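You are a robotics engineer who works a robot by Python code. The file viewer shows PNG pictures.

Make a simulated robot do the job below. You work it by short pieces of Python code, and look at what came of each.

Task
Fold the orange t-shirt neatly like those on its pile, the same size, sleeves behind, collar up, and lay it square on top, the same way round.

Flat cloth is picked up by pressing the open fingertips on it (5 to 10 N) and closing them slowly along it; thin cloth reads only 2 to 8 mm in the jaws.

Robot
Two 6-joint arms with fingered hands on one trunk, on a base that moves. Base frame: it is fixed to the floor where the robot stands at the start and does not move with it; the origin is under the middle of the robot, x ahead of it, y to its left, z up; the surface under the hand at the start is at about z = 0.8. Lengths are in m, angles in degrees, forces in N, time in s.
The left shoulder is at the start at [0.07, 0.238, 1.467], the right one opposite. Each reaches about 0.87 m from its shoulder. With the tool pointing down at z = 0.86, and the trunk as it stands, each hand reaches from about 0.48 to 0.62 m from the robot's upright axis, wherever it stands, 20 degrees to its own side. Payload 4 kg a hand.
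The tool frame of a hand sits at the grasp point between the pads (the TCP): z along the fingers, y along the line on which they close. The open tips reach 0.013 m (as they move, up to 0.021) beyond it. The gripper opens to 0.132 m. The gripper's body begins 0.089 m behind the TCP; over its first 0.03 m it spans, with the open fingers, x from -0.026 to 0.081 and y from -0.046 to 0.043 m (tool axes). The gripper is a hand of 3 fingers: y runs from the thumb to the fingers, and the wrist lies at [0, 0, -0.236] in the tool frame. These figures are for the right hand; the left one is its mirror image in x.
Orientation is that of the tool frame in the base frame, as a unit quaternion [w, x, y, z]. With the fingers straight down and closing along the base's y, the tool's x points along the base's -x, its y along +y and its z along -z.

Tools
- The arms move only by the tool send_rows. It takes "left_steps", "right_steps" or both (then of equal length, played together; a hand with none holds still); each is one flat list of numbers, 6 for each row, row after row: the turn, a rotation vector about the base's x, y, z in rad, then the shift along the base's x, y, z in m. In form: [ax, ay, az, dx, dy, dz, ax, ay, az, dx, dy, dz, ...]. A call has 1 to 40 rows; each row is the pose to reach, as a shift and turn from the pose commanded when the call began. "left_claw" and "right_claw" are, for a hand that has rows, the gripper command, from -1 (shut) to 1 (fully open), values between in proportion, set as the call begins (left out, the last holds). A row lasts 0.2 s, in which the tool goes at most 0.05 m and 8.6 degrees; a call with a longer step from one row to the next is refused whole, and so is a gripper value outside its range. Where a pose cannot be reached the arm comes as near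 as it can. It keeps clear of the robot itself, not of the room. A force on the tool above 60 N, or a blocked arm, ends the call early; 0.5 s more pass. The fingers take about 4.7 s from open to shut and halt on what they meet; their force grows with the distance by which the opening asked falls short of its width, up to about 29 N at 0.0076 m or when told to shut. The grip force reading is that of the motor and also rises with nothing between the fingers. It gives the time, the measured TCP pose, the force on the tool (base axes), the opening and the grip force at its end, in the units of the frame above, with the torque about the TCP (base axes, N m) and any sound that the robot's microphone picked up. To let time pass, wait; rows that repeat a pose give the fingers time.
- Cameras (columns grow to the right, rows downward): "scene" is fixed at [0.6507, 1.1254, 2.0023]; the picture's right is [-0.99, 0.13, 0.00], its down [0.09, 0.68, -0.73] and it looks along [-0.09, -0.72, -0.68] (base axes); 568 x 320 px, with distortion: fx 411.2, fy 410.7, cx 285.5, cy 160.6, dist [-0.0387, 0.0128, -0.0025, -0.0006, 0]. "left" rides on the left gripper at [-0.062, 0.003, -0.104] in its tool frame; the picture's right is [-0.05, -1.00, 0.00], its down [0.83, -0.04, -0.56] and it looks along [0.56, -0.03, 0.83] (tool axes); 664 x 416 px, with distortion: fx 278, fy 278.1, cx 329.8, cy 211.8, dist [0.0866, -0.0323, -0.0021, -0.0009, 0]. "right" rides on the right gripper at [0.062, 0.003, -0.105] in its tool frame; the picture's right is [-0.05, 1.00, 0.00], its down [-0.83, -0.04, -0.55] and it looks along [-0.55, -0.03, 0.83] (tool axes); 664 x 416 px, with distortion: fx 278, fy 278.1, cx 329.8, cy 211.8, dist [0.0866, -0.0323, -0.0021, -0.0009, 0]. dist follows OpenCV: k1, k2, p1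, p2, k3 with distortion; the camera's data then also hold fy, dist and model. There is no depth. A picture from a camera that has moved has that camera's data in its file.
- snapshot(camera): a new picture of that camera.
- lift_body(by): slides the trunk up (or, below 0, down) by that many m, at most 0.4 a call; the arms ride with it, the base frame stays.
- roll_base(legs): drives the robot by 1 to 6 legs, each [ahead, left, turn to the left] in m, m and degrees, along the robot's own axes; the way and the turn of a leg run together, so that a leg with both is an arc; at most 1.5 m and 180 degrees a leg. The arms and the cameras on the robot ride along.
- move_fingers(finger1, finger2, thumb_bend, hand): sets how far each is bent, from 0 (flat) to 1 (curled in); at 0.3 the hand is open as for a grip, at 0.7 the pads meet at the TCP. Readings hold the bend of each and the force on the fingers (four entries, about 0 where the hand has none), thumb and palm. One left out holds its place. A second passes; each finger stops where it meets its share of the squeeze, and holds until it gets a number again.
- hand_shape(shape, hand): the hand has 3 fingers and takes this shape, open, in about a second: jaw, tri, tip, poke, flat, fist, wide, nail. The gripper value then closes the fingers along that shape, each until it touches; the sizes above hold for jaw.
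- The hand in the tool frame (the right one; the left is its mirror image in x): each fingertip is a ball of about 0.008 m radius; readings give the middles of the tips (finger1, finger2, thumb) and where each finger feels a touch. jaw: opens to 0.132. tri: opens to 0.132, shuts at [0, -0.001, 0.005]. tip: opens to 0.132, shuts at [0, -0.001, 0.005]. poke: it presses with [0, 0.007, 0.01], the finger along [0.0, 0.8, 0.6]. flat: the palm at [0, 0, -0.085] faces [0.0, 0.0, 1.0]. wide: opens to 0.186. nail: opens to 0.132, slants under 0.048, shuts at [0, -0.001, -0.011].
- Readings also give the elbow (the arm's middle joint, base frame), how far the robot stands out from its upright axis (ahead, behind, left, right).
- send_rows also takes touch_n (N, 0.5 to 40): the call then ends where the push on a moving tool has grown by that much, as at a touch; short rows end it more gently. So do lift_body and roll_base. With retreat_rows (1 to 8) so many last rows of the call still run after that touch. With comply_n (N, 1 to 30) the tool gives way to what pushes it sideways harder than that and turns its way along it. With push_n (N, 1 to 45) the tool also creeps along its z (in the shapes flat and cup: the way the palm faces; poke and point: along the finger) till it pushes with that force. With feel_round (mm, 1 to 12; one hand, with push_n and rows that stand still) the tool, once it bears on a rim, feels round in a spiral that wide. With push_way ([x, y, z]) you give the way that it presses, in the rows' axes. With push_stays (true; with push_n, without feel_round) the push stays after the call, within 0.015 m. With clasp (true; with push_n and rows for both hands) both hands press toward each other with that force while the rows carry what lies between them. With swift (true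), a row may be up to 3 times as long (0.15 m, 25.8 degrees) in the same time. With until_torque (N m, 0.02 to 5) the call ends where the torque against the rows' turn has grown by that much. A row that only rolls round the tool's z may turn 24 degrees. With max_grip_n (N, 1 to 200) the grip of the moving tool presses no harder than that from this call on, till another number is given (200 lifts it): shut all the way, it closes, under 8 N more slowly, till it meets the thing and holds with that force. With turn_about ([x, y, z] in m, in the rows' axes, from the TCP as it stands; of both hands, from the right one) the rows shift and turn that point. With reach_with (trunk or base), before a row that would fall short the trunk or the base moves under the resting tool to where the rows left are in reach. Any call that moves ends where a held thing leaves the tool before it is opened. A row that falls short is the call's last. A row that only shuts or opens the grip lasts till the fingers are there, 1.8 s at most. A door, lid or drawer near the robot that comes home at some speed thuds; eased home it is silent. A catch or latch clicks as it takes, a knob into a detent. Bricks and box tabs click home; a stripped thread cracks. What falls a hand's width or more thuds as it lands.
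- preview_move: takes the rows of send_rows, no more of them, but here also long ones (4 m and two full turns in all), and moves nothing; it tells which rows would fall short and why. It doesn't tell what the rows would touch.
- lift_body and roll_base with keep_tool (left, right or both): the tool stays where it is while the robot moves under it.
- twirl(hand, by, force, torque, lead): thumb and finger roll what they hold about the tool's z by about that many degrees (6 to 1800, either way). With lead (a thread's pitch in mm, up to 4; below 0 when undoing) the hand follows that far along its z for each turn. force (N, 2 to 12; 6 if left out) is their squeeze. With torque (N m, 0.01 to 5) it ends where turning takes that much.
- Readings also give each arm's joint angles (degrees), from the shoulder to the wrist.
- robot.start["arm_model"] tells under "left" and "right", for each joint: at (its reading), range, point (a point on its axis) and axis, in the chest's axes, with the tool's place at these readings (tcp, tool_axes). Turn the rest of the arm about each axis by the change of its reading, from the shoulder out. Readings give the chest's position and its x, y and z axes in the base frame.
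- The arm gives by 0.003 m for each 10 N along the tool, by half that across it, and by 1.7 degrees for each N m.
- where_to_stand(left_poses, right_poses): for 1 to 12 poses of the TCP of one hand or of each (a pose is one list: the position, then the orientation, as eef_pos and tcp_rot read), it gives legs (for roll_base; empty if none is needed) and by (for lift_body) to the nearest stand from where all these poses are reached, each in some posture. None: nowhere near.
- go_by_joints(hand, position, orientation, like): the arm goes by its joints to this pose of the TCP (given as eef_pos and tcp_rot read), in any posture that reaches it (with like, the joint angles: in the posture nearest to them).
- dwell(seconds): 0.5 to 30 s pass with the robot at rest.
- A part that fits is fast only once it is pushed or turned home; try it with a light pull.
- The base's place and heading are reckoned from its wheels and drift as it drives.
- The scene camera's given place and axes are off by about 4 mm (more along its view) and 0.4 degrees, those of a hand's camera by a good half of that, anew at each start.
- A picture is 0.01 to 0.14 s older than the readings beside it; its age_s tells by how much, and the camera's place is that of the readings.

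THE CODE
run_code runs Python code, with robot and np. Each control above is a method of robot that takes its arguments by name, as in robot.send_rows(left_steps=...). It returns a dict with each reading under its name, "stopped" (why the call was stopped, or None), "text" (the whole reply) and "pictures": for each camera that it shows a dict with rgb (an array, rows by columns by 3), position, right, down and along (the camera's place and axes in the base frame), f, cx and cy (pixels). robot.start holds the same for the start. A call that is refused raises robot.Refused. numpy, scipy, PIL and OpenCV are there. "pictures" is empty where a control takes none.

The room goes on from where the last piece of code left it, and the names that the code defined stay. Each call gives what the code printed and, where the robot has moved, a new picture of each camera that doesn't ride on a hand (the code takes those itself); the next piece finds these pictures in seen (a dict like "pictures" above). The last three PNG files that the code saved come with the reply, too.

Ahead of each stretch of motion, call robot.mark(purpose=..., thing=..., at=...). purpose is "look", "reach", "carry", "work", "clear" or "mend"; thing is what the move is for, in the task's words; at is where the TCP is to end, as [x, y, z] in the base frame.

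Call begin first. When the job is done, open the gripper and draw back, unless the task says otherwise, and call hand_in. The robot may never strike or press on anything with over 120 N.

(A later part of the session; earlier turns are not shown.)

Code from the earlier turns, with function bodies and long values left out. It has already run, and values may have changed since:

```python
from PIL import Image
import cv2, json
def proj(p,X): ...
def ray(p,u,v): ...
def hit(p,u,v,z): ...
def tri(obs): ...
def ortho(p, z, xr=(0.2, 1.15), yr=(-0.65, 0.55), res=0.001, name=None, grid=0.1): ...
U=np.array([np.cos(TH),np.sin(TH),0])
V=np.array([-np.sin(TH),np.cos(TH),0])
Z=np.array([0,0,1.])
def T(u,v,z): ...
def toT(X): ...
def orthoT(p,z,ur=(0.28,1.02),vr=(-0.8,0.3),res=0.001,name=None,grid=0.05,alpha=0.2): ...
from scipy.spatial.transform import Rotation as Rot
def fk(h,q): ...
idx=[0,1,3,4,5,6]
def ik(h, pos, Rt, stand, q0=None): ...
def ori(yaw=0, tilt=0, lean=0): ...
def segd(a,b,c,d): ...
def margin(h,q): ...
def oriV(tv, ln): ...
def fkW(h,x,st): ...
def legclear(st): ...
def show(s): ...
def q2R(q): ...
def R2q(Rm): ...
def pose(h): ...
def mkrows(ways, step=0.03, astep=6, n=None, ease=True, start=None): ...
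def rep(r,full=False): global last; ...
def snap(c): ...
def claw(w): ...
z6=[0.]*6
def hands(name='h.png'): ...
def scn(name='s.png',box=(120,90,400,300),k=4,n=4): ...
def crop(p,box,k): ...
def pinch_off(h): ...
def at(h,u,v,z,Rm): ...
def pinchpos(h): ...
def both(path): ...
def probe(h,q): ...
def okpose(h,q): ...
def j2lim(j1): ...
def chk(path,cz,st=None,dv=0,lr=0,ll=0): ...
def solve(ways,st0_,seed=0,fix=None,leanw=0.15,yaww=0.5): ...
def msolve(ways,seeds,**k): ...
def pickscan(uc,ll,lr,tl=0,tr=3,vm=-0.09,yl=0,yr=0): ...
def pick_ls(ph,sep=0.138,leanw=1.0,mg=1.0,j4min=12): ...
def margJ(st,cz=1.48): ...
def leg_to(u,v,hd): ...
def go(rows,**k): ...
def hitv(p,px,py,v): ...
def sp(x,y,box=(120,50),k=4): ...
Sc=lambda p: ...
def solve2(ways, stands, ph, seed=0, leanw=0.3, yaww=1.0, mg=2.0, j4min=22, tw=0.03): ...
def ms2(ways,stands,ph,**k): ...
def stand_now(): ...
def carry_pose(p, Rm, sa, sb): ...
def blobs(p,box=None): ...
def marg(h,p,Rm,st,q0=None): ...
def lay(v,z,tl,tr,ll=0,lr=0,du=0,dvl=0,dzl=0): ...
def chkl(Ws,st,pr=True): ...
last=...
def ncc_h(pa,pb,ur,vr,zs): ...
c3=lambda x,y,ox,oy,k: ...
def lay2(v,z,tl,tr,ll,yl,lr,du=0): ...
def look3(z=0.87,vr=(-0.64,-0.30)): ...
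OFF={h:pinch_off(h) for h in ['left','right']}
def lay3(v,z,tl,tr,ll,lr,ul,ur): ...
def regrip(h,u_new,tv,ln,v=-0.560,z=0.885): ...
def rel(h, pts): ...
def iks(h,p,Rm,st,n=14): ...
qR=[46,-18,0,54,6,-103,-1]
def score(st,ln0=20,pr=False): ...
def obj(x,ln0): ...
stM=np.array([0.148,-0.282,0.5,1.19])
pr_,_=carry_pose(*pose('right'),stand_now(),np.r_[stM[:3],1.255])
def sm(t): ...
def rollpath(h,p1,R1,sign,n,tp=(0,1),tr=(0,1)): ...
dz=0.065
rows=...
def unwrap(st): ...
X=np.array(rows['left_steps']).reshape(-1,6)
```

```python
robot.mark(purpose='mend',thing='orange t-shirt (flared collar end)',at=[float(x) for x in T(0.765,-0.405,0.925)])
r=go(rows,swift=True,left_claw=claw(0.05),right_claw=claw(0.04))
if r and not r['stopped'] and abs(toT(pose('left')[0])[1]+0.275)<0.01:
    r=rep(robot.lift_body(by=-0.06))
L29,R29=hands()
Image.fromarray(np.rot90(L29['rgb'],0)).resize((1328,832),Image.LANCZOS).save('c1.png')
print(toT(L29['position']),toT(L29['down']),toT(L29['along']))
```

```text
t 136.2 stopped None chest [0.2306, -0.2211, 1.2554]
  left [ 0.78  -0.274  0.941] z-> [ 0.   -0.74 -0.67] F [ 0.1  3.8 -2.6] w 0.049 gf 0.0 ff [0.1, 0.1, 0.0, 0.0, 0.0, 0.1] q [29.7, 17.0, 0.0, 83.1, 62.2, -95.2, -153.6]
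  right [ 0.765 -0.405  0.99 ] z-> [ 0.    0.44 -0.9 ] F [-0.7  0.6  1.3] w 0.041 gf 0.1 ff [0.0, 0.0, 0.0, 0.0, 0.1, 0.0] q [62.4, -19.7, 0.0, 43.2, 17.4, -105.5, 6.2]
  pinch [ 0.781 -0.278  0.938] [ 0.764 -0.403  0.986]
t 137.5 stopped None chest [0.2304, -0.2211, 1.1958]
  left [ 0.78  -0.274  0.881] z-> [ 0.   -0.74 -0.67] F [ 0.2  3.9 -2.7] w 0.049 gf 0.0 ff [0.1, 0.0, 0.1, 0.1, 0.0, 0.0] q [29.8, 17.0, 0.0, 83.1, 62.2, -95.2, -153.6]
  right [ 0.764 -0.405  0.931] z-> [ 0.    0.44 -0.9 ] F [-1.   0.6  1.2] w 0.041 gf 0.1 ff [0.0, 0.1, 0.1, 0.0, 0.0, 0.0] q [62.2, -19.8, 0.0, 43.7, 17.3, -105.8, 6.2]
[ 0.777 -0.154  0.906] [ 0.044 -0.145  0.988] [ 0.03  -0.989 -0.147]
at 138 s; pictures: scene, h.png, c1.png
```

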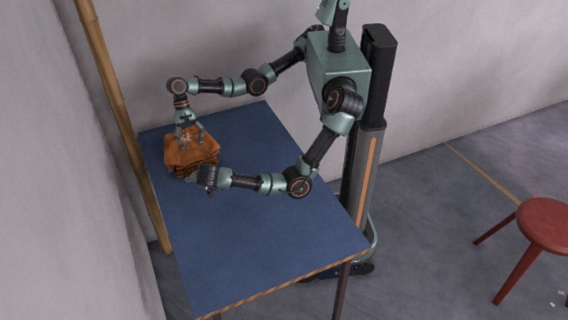

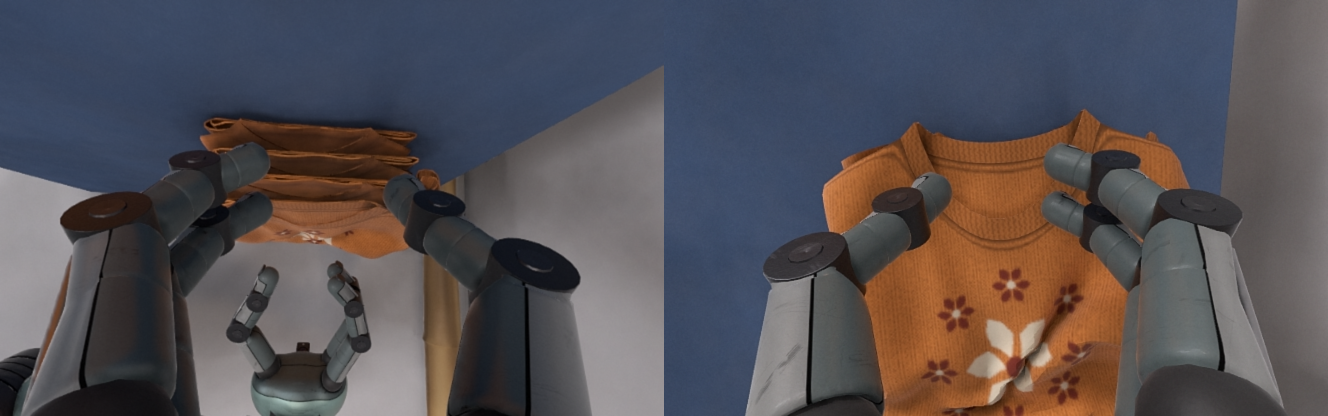

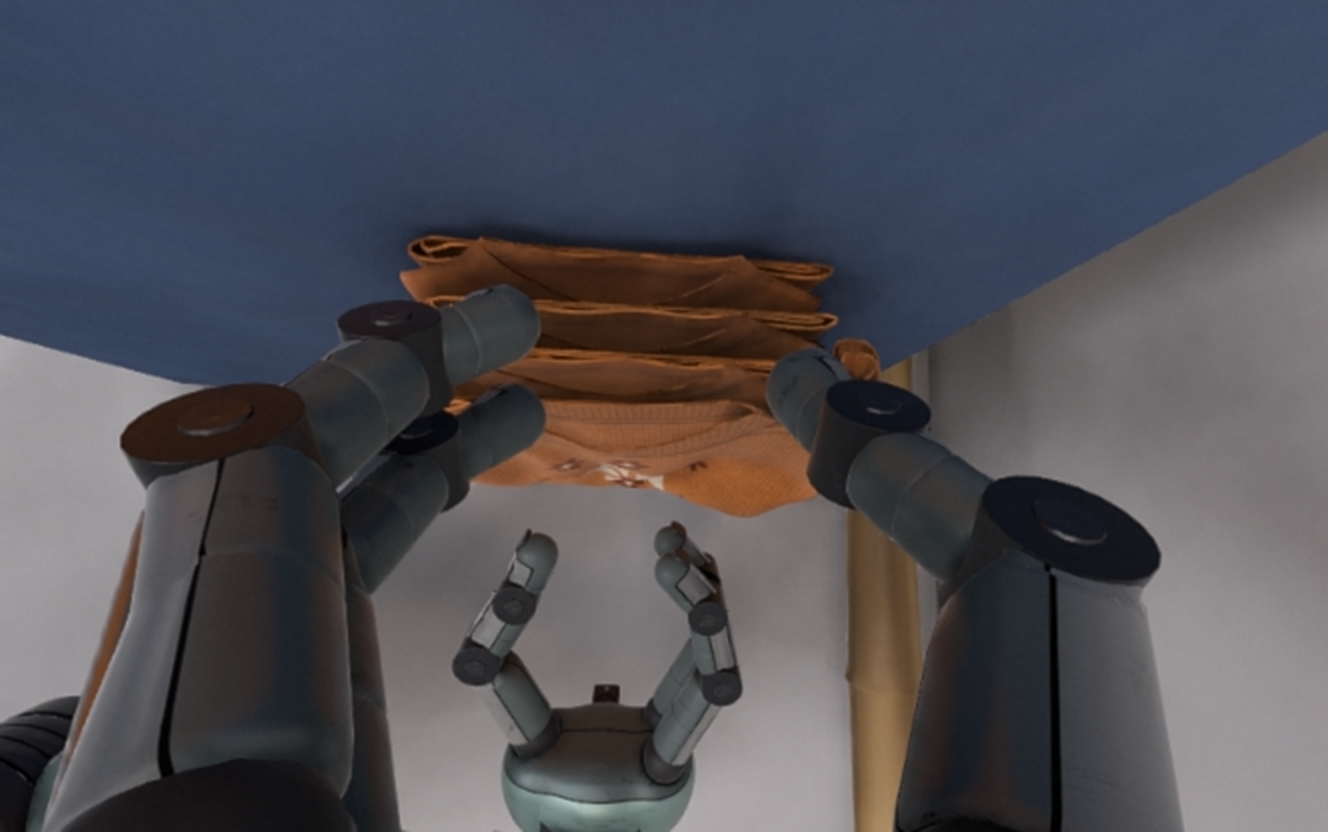

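```python
def avg(c,n=4):
    ps=[snap(c) for i in range(n)]; p=dict(ps[0]); p['rgb']=np.mean([q['rgb'] for q in ps],0).round().astype(np.uint8); return p
def front(p,v,ur=(0.62,0.92),zr=(0.79,0.99),res=0.00025,name=None,gam=0.7,alpha=0.15):
    us=np.arange(ur[1],ur[0],-res); zs=np.arange(zr[1],zr[0],-res)
    UU,ZZ=np.meshgrid(us,zs); X=UU[...,None]*U+v*V+ZZ[...,None]*Z
    uv=proj(p,X).astype(np.float32); im=cv2.remap(p['rgb'],uv[...,0],uv[...,1],cv2.INTER_CUBIC)
    im=(255*(im/255.)**gam).astype(np.uint8); ov=im.copy(); g=0.02
    xs=np.arange(np.ceil(ur[0]/g)*g,ur[1],g); ys=np.arange(np.ceil(zr[0]/g)*g,zr[1],g)
    for x in xs: c=int(round((ur[1]-x)/res)); cv2.line(ov,(c,0),(c,im.shape[0]),(255,255,255),1)
    for y in ys: r=int(round((zr[1]-y)/res)); cv2.line(ov,(0,r),(im.shape[1],r),(255,255,255),1)
    im=cv2.addWeighted(im,1-alpha,ov,alpha,0)
    for x in xs: cv2.putText(im,f'{x:.2f}',(int((ur[1]-x)/res)+2,14),0,0.5,(255,255,0),1)
    for y in ys: cv2.putText(im,f'{y:.2f}',(2,int((zr[1]-y)/res)-2),0,0.5,(255,255,0),1)
    if name: Image.fromarray(im).save(name)
    return im
L29=avg('left'); R29=avg('right')
front(L29,-0.365,name='f.png')
orthoT(R29,0.875,ur=(0.62,0.92),vr=(-0.60,-0.30),res=0.00035,grid=0.02,alpha=0.12,name='o1.png');
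```

```text
at 138 s; pictures: f.png, o1.png
```

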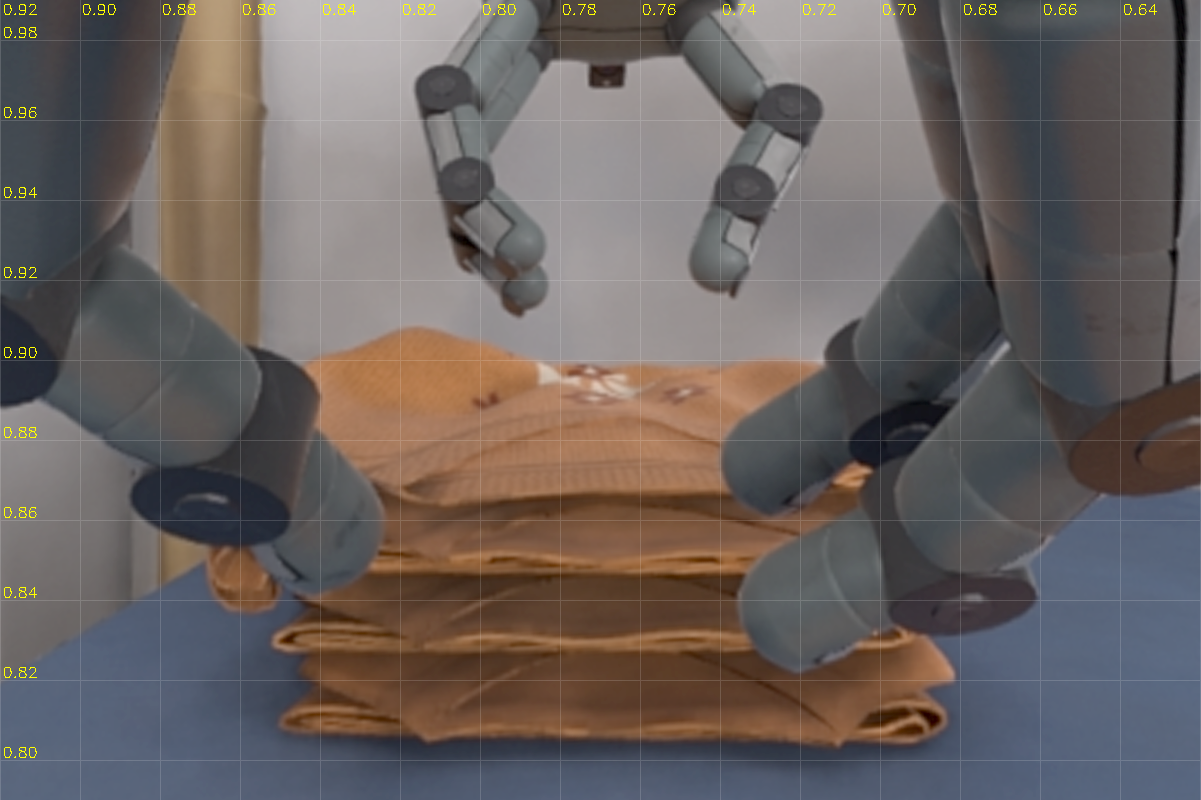

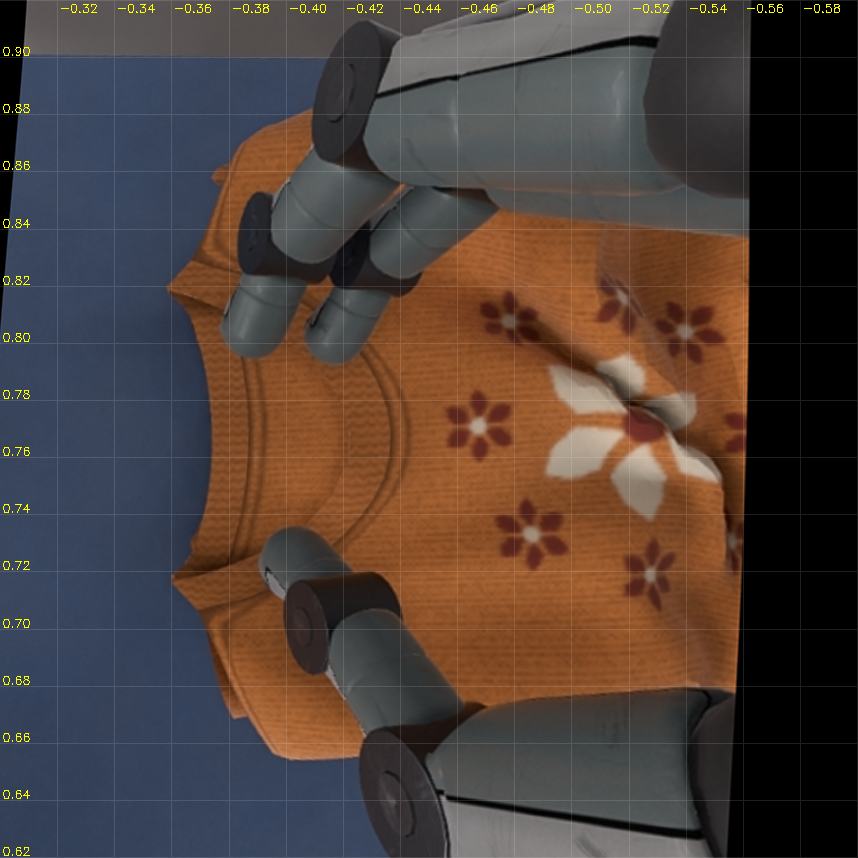

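```python
for v in [-0.40,-0.415]:
  for ln in [10,15,20,26]:
    Rm=ori(0,3,ln); rows=mkrows({'right':[at('right',0.768,v,0.858,Rm)]},step=0.015)
    q,e,m,pts=marg('right',*at('right',0.768,v,0.858,Rm),stand_now(),qR)
    print(v,ln,q[idx].round(0),round(e),round(m,1),robot.preview_move(**rows)['text'].split('\n')[0][:200])
print(toT(ori(0,3,20)[:,1]))
```

```text
-0.4 10 [ 79. -23.   2.   7. -78.   4.] 4 -0.8 right hand would fall short: row 2, 3, 4, 5, 6 (row 2: the arm would meet the robot's body; short by 0.003 m and 1.0 degrees; no clear posture reaches the last pose from here; it does with the base 0.
-0.4 15 [ 65. -23.  28.   5. -90.   4.] 0 -1.7 right hand would fall short: row 3, 4, 5, 6 (row 3: the arm would meet the robot's body; short by 0.009 m and 1.0 degrees; the last pose is in reach with the trunk moved by -0.2 m; with reach_with the
-0.4 20 [ 64. -21.  28.  11. -90.   2.] 0 0.1 right hand would fall short: row 5, 6 (row 5: the arm would meet the robot's body; short by 0.011 m and 1.0 degrees; the last pose is in reach with the trunk moved by 0.05 m; with reach_with the robot
-0.4 26 [ 64. -18.  26.  18. -89.  -0.] 0 2.4 every row is in reach
-0.415 10 [ 65. -23.  27.   1. -91.   4.] 1 -2.0 right hand would fall short: row 3, 4, 5, 6 (row 3: the arm would meet the robot's body; short by 0.012 m and 3.0 degrees; the last pose is in reach with the trunk moved by -0.2 m; with reach_with the
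-0.415 15 [ 64. -21.  29.   6. -91.   2.] 0 -0.5 right hand would fall short: row 4, 5, 6 (row 4: the arm would meet the robot's body; short by 0.009 m and 1.0 degrees; the last pose is in reach with the trunk moved by 0.05 m; with reach_with the ro
-0.415 20 [ 64. -19.  29.  12. -91.   1.] 0 1.4 every row is in reach
-0.415 26 [ 64. -17.  27.  19. -90.  -2.] 0 3.8 every row is in reach
[ 0.999 -0.     0.052]
at 138 s; pictures: scene
```

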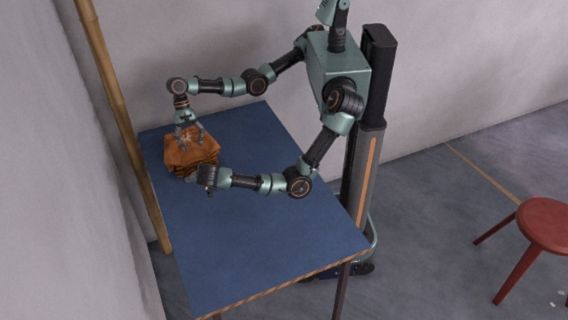

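```python
RC=ori(0,5,23)
robot.mark(purpose='mend',thing='collar of the orange t-shirt',at=[float(x) for x in T(0.768,-0.405,0.867)])
rows=mkrows({'right':[at('right',0.768,-0.405,0.880,RC)],'left':[pose('left')]},step=0.012)
r=go(rows,left_claw=claw(0.11))
r=go(rel('right',[(0,0,-0.004*i) for i in range(1,7)]),touch_n=2.5)
L30=avg('left'); R30=avg('right')
front(L30,-0.385,name='f.png'); Image.fromarray(np.hstack([L30['rgb'],R30['rgb']])).save('h.png')
```

```text
t 139.2 stopped None chest [0.2299, -0.2211, 1.1958]
  left [ 0.78  -0.274  0.881] z-> [ 0.   -0.74 -0.67] F [ 0.2  3.9 -2.5] w 0.1085 gf 0.0 ff [0.1, 0.0, 0.0, 0.0, 0.1, 0.0] q [29.7, 17.0, 0.0, 83.0, 62.2, -95.1, -153.7]
  right [ 0.776 -0.407  0.884] z-> [ 0.08  0.39 -0.92] F [-1.2  0.8  2.9] w 0.041 gf 0.0 ff [0.0, 0.1, 0.1, 0.0, 0.0, 0.1] q [57.9, -20.3, 0.0, 43.5, 12.7, -97.8, 1.7]
  pinch [ 0.781 -0.278  0.878] [ 0.776 -0.405  0.88 ]
t 140.1 stopped stopped in row 2 (right hand): the force on the tool changed by as much as was asked; the commanded pose now lies on the row's line, as far along as the tool got chest [0.2301, -0.2211, 1.1957]
  left [ 0.78  -0.275  0.881] z-> [ 0.   -0.74 -0.67] F [ 0.1  4.  -2.7] w 0.1085 gf 0.0 ff [0.1, 0.1, 0.1, 0.0, 0.0, 0.1] q [29.8, 16.9, 0.0, 82.9, 62.1, -95.1, -153.8]
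  right [ 0.777 -0.407  0.884] z-> [ 0.08  0.39 -0.92] F [-0.5  0.1  2.1] w 0.0403 gf 0.1 ff [0.1, 0.0, 0.0, 0.0, 0.0, 0.1] q [58.0, -20.3, 0.0, 43.3, 12.7, -97.6, 1.7]
  pinch [ 0.781 -0.278  0.878] [ 0.776 -0.405  0.88 ]
at 140 s; pictures: scene, f.png, h.png
```

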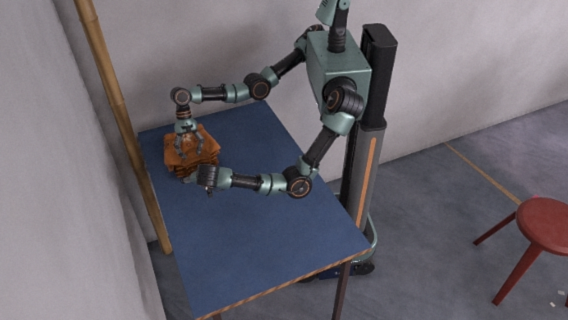

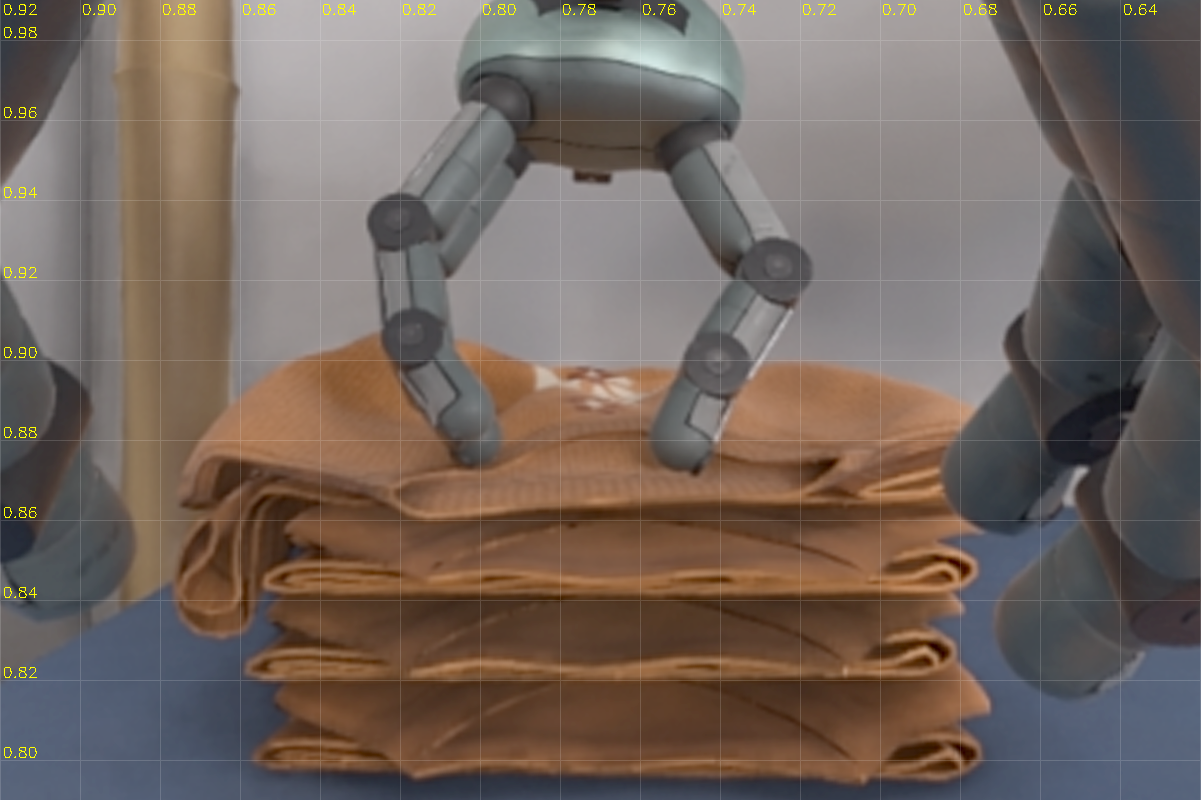

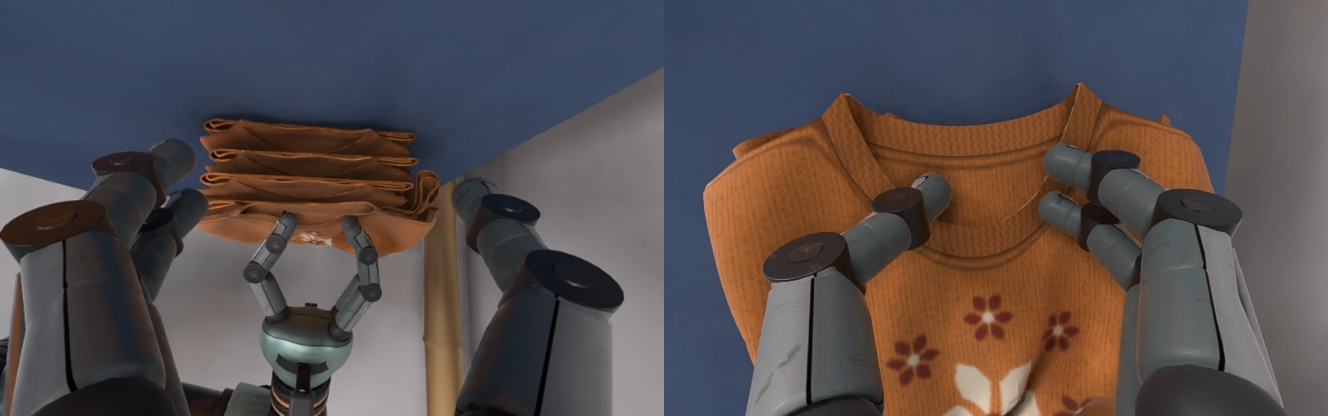

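```python
r=rep(robot.send_rows(right_steps=z6*3,push_n=4,push_way=[0,0,-1]))
r=rep(robot.send_rows(right_steps=z6*9,push_n=4,push_way=[0,0,-1],right_claw=-1))
OFF['right']=pinch_off('right'); OFF['left']=pinch_off('left'); print(OFF,pinchpos('right'))
p=pinchpos('right')
r=go(mkrows({'right':[at('right',p[0]-0.002,p[1]-0.003,p[2]+0.03,ori(0,3,26))]},step=0.008))
L31=avg('left'); R31=avg('right')
front(L31,-0.385,name='f.png'); Image.fromarray(np.hstack([L31['rgb'],R31['rgb']])).save('h.png')
```

```text
t 140.9 stopped None chest [0.2296, -0.2213, 1.1958]
  left [ 0.78  -0.274  0.881] z-> [ 0.   -0.74 -0.67] F [ 0.3  3.9 -2.6] w 0.1085 gf 0.0 ff [0.0, 0.0, 0.0, 0.0, 0.1, 0.0] q [29.8, 17.0, 0.0, 82.9, 62.1, -95.1, -153.8]
  right [ 0.776 -0.407  0.884] z-> [ 0.08  0.39 -0.92] F [-0.3 -0.3  3.5] w 0.0402 gf 0.1 ff [0.1, 0.0, 0.0, 0.1, 0.0, 0.0] q [57.7, -20.4, 0.0, 43.8, 12.5, -97.7, 1.7]
t 144.9 stopped None chest [0.23, -0.2209, 1.1958]
  left [ 0.78  -0.274  0.881] z-> [ 0.   -0.74 -0.67] F [ 0.1  4.  -2.6] w 0.1085 gf 0.1 ff [0.1, 0.0, 0.0, 0.0, 0.0, 0.1] q [29.7, 17.0, 0.0, 82.9, 62.2, -95.1, -153.7]
  right [ 0.777 -0.406  0.882] z-> [ 0.08  0.39 -0.92] F [1.6 1.  3.7] w 0.0 gf 29.0 ff [0.1, 0.1, 0.1, 0.0, 0.1, 0.1] q [57.7, -20.3, 0.0, 43.3, 12.6, -97.3, 1.5]
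{'left': array([ 0.   , -0.001,  0.005]), 'right': array([-0.   ,  0.005,  0.001])} [ 0.782 -0.406  0.881]
t 146.4 stopped None chest [0.2303, -0.2211, 1.1958]
  left [ 0.78  -0.274  0.881] z-> [ 0.   -0.74 -0.67] F [ 0.1  4.  -2.5] w 0.1085 gf 0.0 ff [0.0, 0.0, 0.1, 0.1, 0.1, 0.1] q [29.7, 17.0, 0.0, 83.0, 62.2, -95.2, -153.7]
  right [ 0.774 -0.409  0.91 ] z-> [ 0.05  0.44 -0.9 ] F [-0.   0.2 -0.2] w 0.0 gf 14.8 ff [0.1, 0.0, 0.0, 0.1, 0.1, 0.0] q [60.6, -19.1, 0.0, 42.9, 17.1, -101.2, 3.3]
  pinch [ 0.781 -0.278  0.878] [ 0.779 -0.41   0.911]
at 146 s; pictures: scene, f.png, h.png
```

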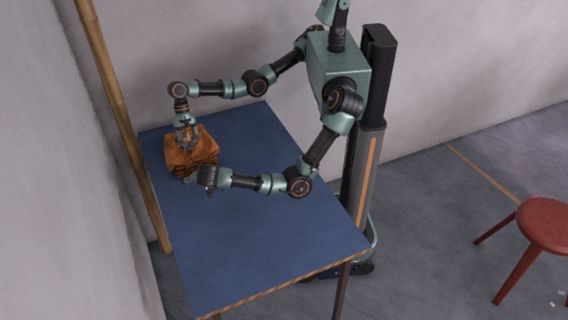

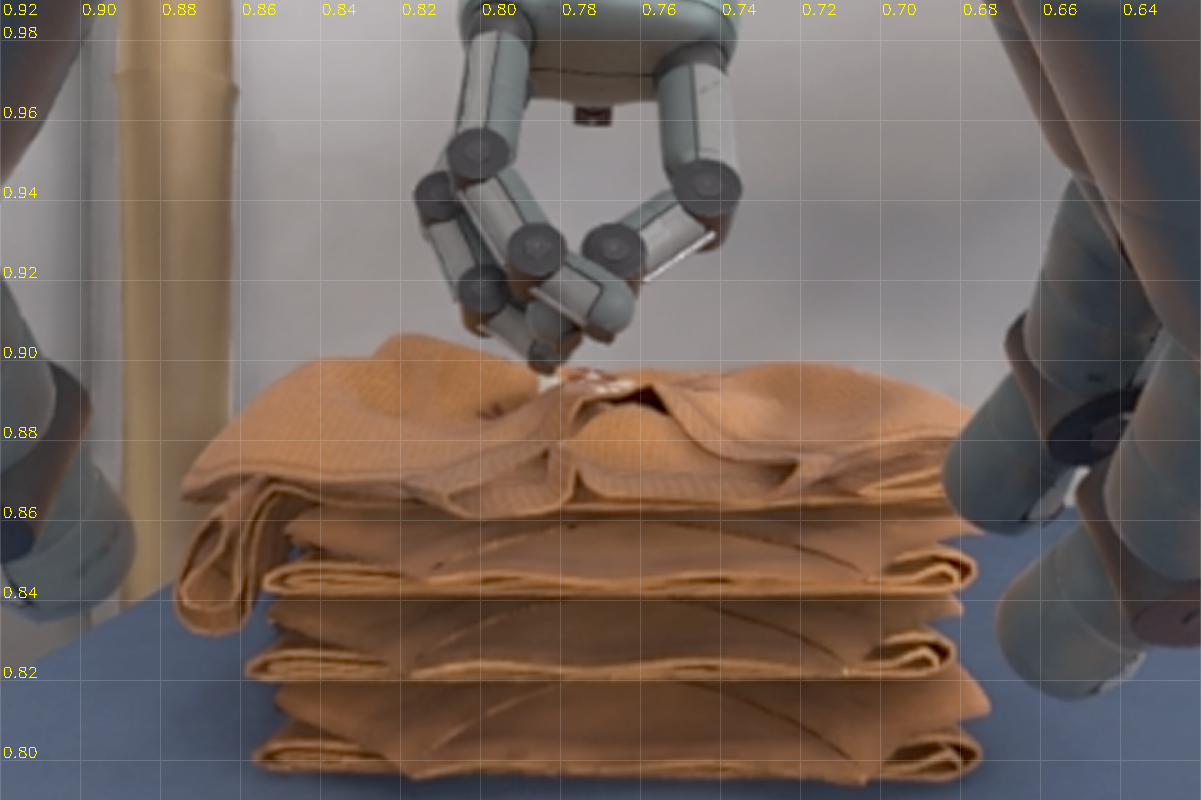

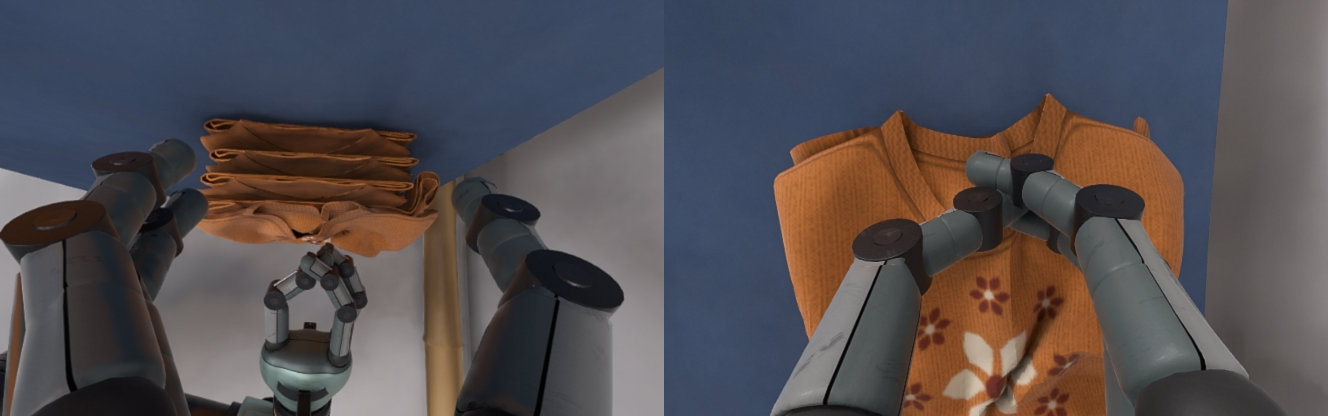

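```python
OFF['right']=np.array([0,0,0.005]); OFF['left']=np.array([0,0,0.005])
for v,ln in [(-0.435,10),(-0.435,13),(-0.44,10),(-0.44,13),(-0.445,8)]:
    Rm=ori(0,2,ln); rows=mkrows({'right':[at('right',0.768,v,0.875,Rm)]},step=0.015)
    q,e,m,pts=marg('right',*at('right',0.768,v,0.875,Rm),stand_now(),qR)
    print(v,ln,q[idx].round(0),round(e),round(m,1),robot.preview_move(**rows)['text'].split('\n')[0][:200])
front(L31,-0.385,ur=(0.74,0.90),zr=(0.82,0.92),res=0.00012,name='f.png')
orthoT(R31,0.875,ur=(0.62,0.92),vr=(-0.60,-0.30),res=0.00035,grid=0.02,alpha=0.12,name='o1.png');
```

```text
-0.435 10 [ 62. -22.  37.  -0. -98.   3.] 0 -1.4 right hand would fall short: row 3, 4 (row 3: the arm would meet the robot's body; short by 0.011 m and 4.0 degrees; the last pose is in reach with the trunk moved by 0.1 m; with reach_with the robot 
-0.435 13 [ 62. -21.  37.   3. -98.   2.] 0 -0.2 right hand would fall short: row 3, 4 (row 3: the arm would meet the robot's body; short by 0.003 m and 1.0 degrees; the last pose is in reach with the trunk moved by -0.1 m; with reach_with the robot
-0.44 10 [ 62. -21.  37.  -0. -98.   2.] 0 -0.9 right hand would fall short: row 3, 4 (row 3: the arm would meet the robot's body; short by 0.009 m and 3.0 degrees; the last pose is in reach with the trunk moved by 0.1 m; with reach_with the robot 
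-0.44 13 [ 62. -20.  37.   4. -98.   2.] 0 0.2 right hand would fall short: row 4 (row 4: the arm would meet the robot's body; short by 0.005 m and 1.0 degrees; the last pose is in reach with the trunk moved by 0.05 m; with reach_with the robot lo
-0.445 8 [ 62. -22.  37.  -2. -99.   2.] 0 -1.3 right hand would fall short: row 3, 4 (row 3: the arm would meet the robot's body; short by 0.012 m and 5.0 degrees; the last pose is in reach with the trunk moved by 0.1 m; with reach_with the robot
at 146 s; pictures: scene, f.png, o1.png
```

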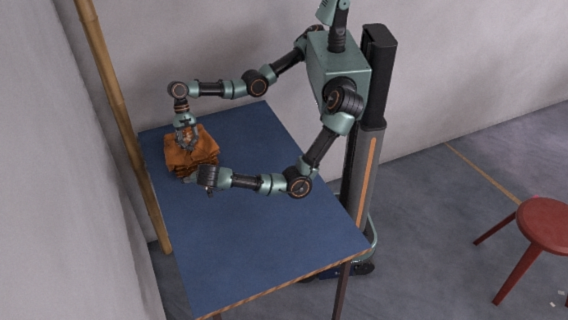

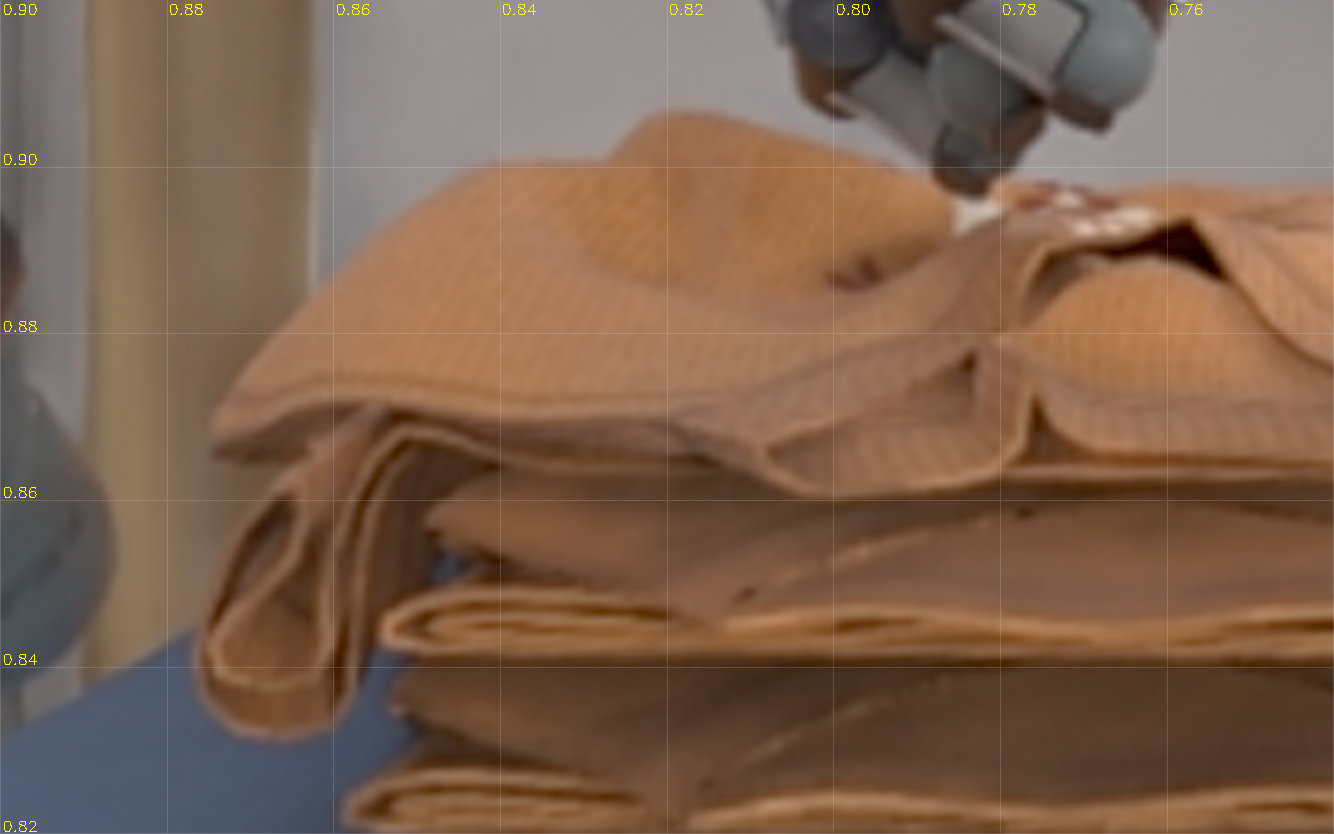

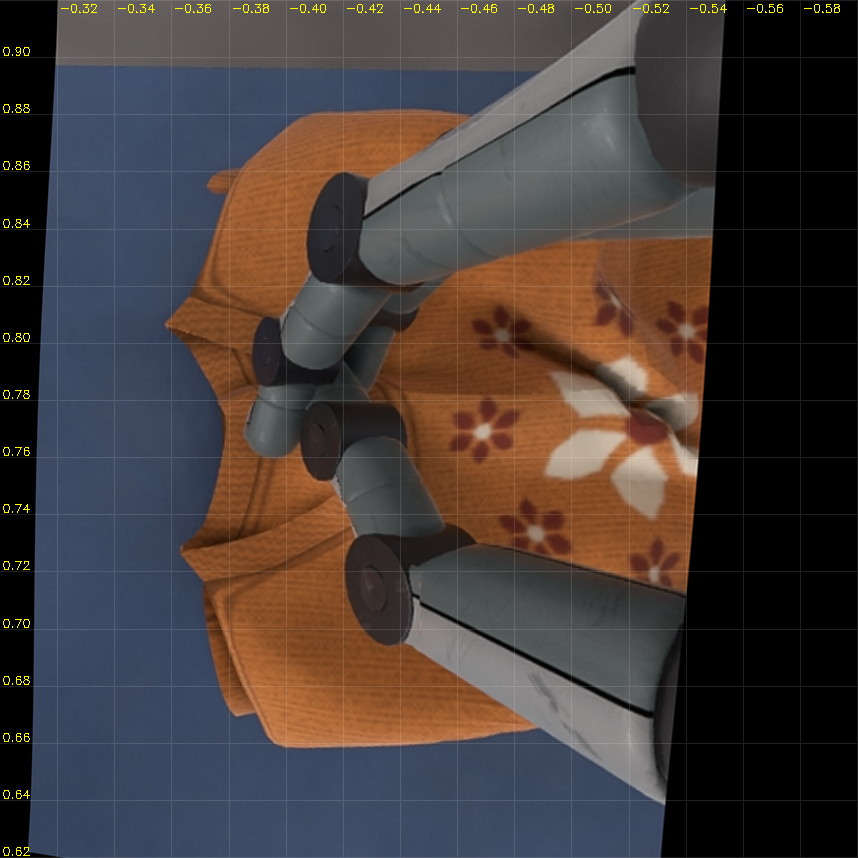

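```python
RC=ori(0,3,16)
robot.mark(purpose='mend',thing='collar of the orange t-shirt',at=[float(x) for x in T(0.768,-0.438,0.882)])
rows=mkrows({'right':[at('right',0.768,-0.432,0.918,ori(0,3,20)),at('right',0.768,-0.438,0.905,RC)]},n=7)
r=go(rows,right_claw=claw(0.062))
if r:
    r=go(mkrows({'right':[at('right',0.768,-0.438,0.884,RC)]},n=3))
    r=rep(robot.send_rows(right_steps=z6*5,push_n=7,push_way=[0,0,-1]))
    print(pinchpos('right'))
L32=avg('left'); R32=avg('right')
front(L32,-0.42,name='f.png'); Image.fromarray(np.hstack([L32['rgb'],R32['rgb']])).save('h.png')
```

```text
t 148.4 stopped None chest [0.2304, -0.2212, 1.1958]
  left [ 0.78  -0.274  0.881] z-> [ 0.   -0.74 -0.67] F [ 0.1  3.9 -2.6] w 0.1085 gf 0.1 ff [0.0, 0.1, 0.1, 0.0, 0.0, 0.0] q [29.7, 17.0, 0.0, 83.0, 62.2, -95.1, -153.7]
  right [ 0.769 -0.439  0.91 ] z-> [ 0.05  0.27 -0.96] F [0.2 0.4 0.1] w 0.0622 gf 0.0 ff [0.0, 0.1, 0.0, 0.0, 0.1, 0.0] q [59.4, -20.4, 0.0, 47.5, 5.9, -105.0, 1.9]
  pinch [ 0.781 -0.278  0.878] [ 0.768 -0.438  0.906]
t 149.4 stopped None chest [0.2303, -0.2212, 1.1958]
  left [ 0.78  -0.274  0.881] z-> [ 0.   -0.74 -0.67] F [ 0.1  3.9 -2.6] w 0.1085 gf 0.1 ff [0.0, 0.0, 0.0, 0.0, 0.0, 0.0] q [29.7, 17.0, 0.0, 83.0, 62.2, -95.1, -153.7]
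  right [ 0.767 -0.44   0.889] z-> [ 0.05  0.27 -0.96] F [0.5 0.2 0.5] w 0.0622 gf 0.0 ff [0.0, 0.0, 0.0, 0.1, 0.1, 0.1] q [57.5, -20.2, 0.0, 47.2, 5.3, -102.9, 1.0]
  pinch [ 0.781 -0.278  0.878] [ 0.766 -0.438  0.884]
t 150.5 stopped None chest [0.2294, -0.2213, 1.1959]
  left [ 0.78  -0.274  0.881] z-> [ 0.   -0.74 -0.67] F [ 0.1  4.1 -2.4] w 0.1085 gf 0.0 ff [0.0, 0.1, 0.0, 0.0, 0.0, 0.0] q [29.8, 16.9, 0.0, 82.8, 62.1, -95.1, -153.8]
  right [ 0.767 -0.44   0.884] z-> [ 0.05  0.27 -0.96] F [-0.2 -0.3  6.1] w 0.0622 gf 0.1 ff [0.0, 0.0, 0.1, 0.1, 0.1, 0.0] q [57.6, -20.1, 0.0, 46.0, 5.4, -101.8, 0.9]
[ 0.767 -0.438  0.88 ]
at 151 s; pictures: scene, f.png, h.png
```

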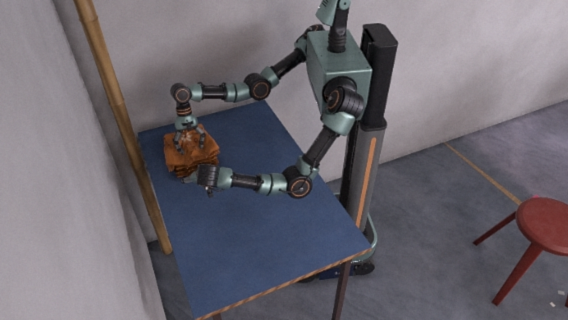

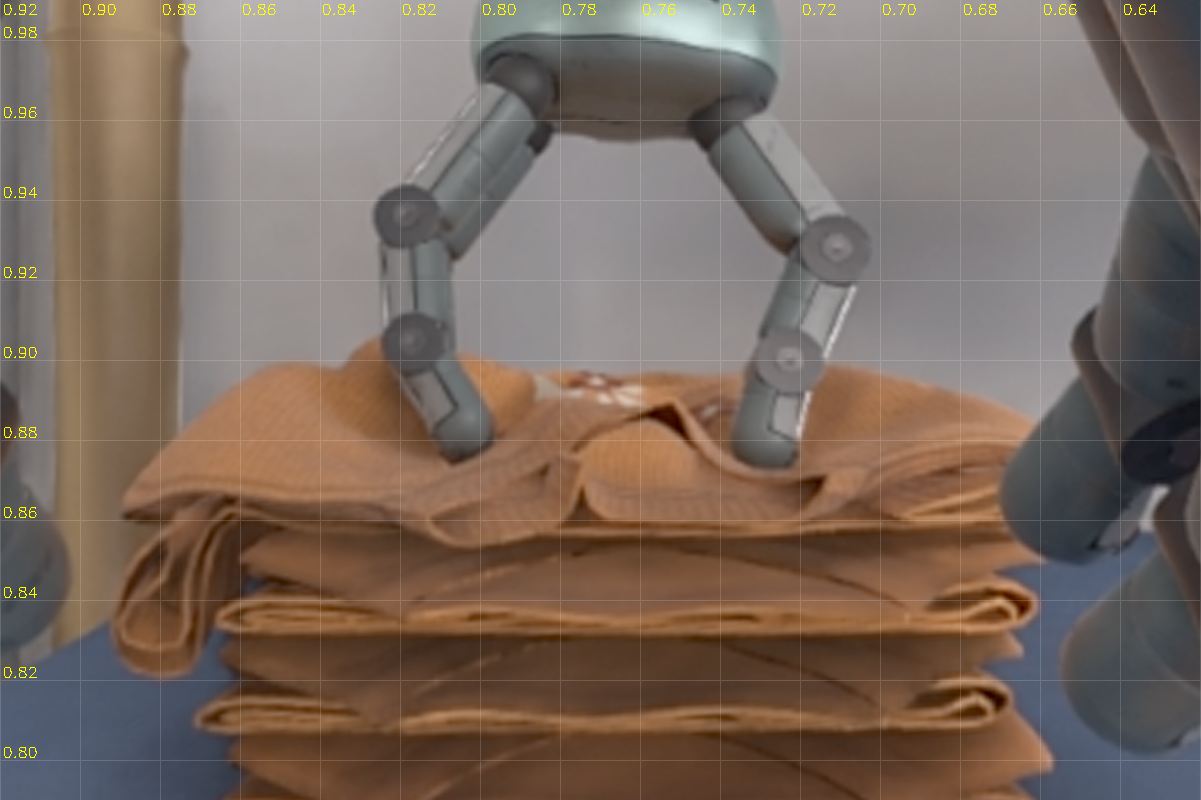

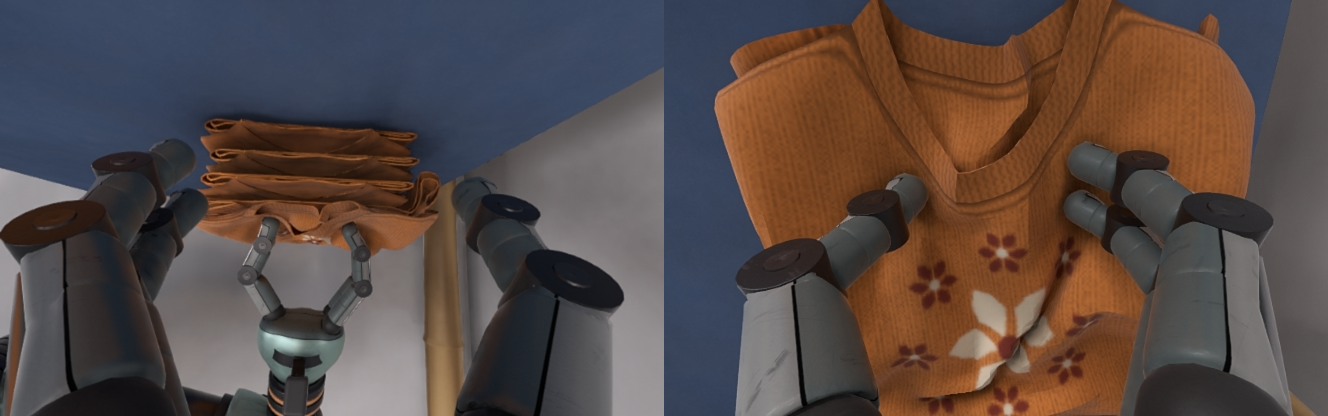

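```python
r=rep(robot.send_rows(right_steps=z6*12,push_n=7,push_way=[0,0,-1],right_claw=-1))
print(pinchpos('right'), last['right_fingertips'])
L33=avg('left'); R33=avg('right')
front(L33,-0.385,name='f.png'); Image.fromarray(np.hstack([L33['rgb'],R33['rgb']])).save('h.png')
```

```text
t 156.3 stopped None chest [0.2295, -0.221, 1.1958]
  left [ 0.78  -0.274  0.881] z-> [ 0.   -0.74 -0.67] F [-0.   4.  -2.6] w 0.1085 gf 0.1 ff [0.0, 0.0, 0.1, 0.0, 0.0, 0.1] q [29.8, 16.9, 0.0, 82.8, 62.1, -95.1, -153.8]
  right [ 0.768 -0.44   0.882] z-> [ 0.06  0.28 -0.96] F [2.1 0.7 7.5] w 0.0078 gf 29.2 ff [0.1, 0.0, 0.1, 0.1, 0.1, 0.1] q [57.2, -20.1, 0.0, 46.4, 5.4, -101.4, 0.7]
[ 0.772 -0.439  0.88 ] [[0.0119, 0.0074, 0.0071], [-0.0118, 0.0181, 0.0016], [0.0002, -0.0066, 0.0021]]
at 157 s; pictures: scene, f.png, h.png
```

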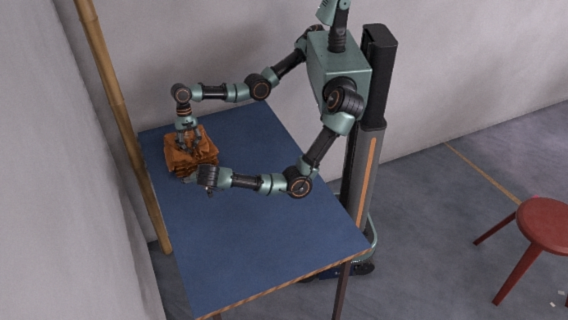

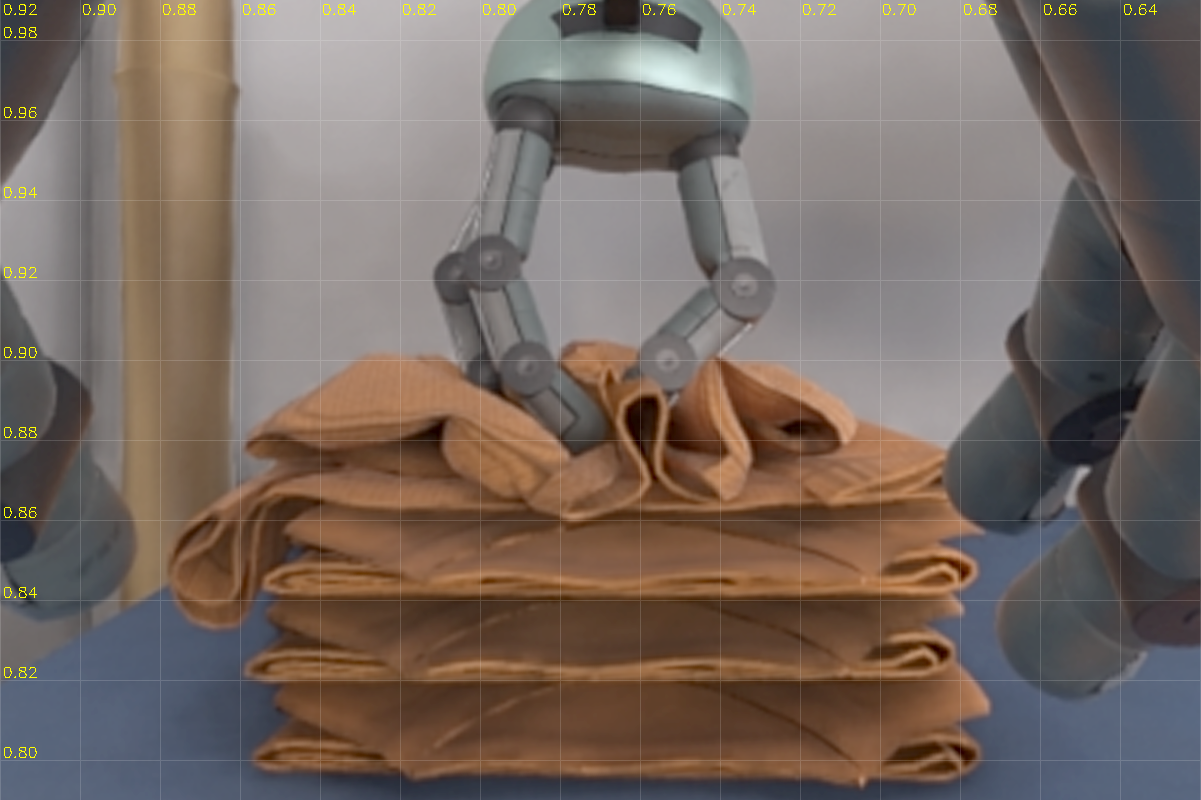

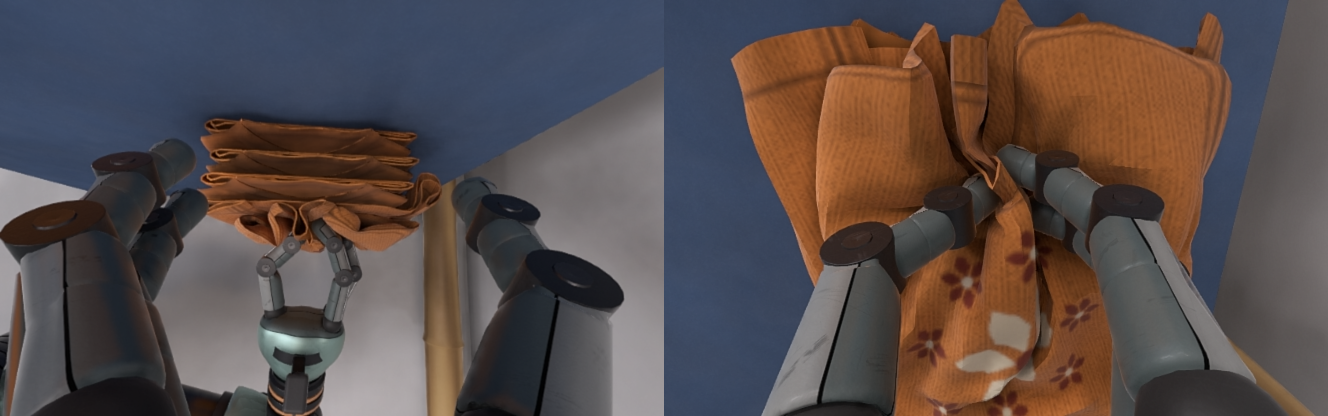

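```python
OFF['right']=pinch_off('right')
robot.mark(purpose='mend',thing='collar of the orange t-shirt',at=[float(x) for x in T(0.77,-0.452,0.94)])
r=go(mkrows({'right':[at('right',0.772,-0.441,0.905,ori(0,2,22)),at('right',0.772,-0.453,0.94,ori(0,0,36))]},step=0.009,astep=4))
L34=avg('left'); R34=avg('right')
front(L34,-0.385,name='f.png'); Image.fromarray(np.hstack([L34['rgb'],R34['rgb']])).save('h.png'); S34=scn(box=(150,105,235,185),k=11,n=8)
```

```text
t 158.9 stopped None chest [0.2306, -0.2216, 1.1958]
  left [ 0.78  -0.275  0.881] z-> [ 0.   -0.74 -0.67] F [-0.   4.  -2.9] w 0.1085 gf 0.1 ff [0.0, 0.1, 0.0, 0.0, 0.0, 0.1] q [29.7, 17.0, 0.0, 83.0, 62.2, -95.2, -153.7]
  right [ 0.768 -0.456  0.939] z-> [-0.01  0.59 -0.81] F [-0.2 -0.3 -0.4] w 0.0054 gf 29.1 ff [0.0, 0.1, 0.0, 0.0, 0.0, 0.0] q [65.6, -10.7, 0.0, 36.5, 32.6, -104.7, 1.5]
  pinch [ 0.781 -0.278  0.878] [ 0.771 -0.454  0.936]
at 159 s; pictures: scene, f.png, h.png, s.png
```

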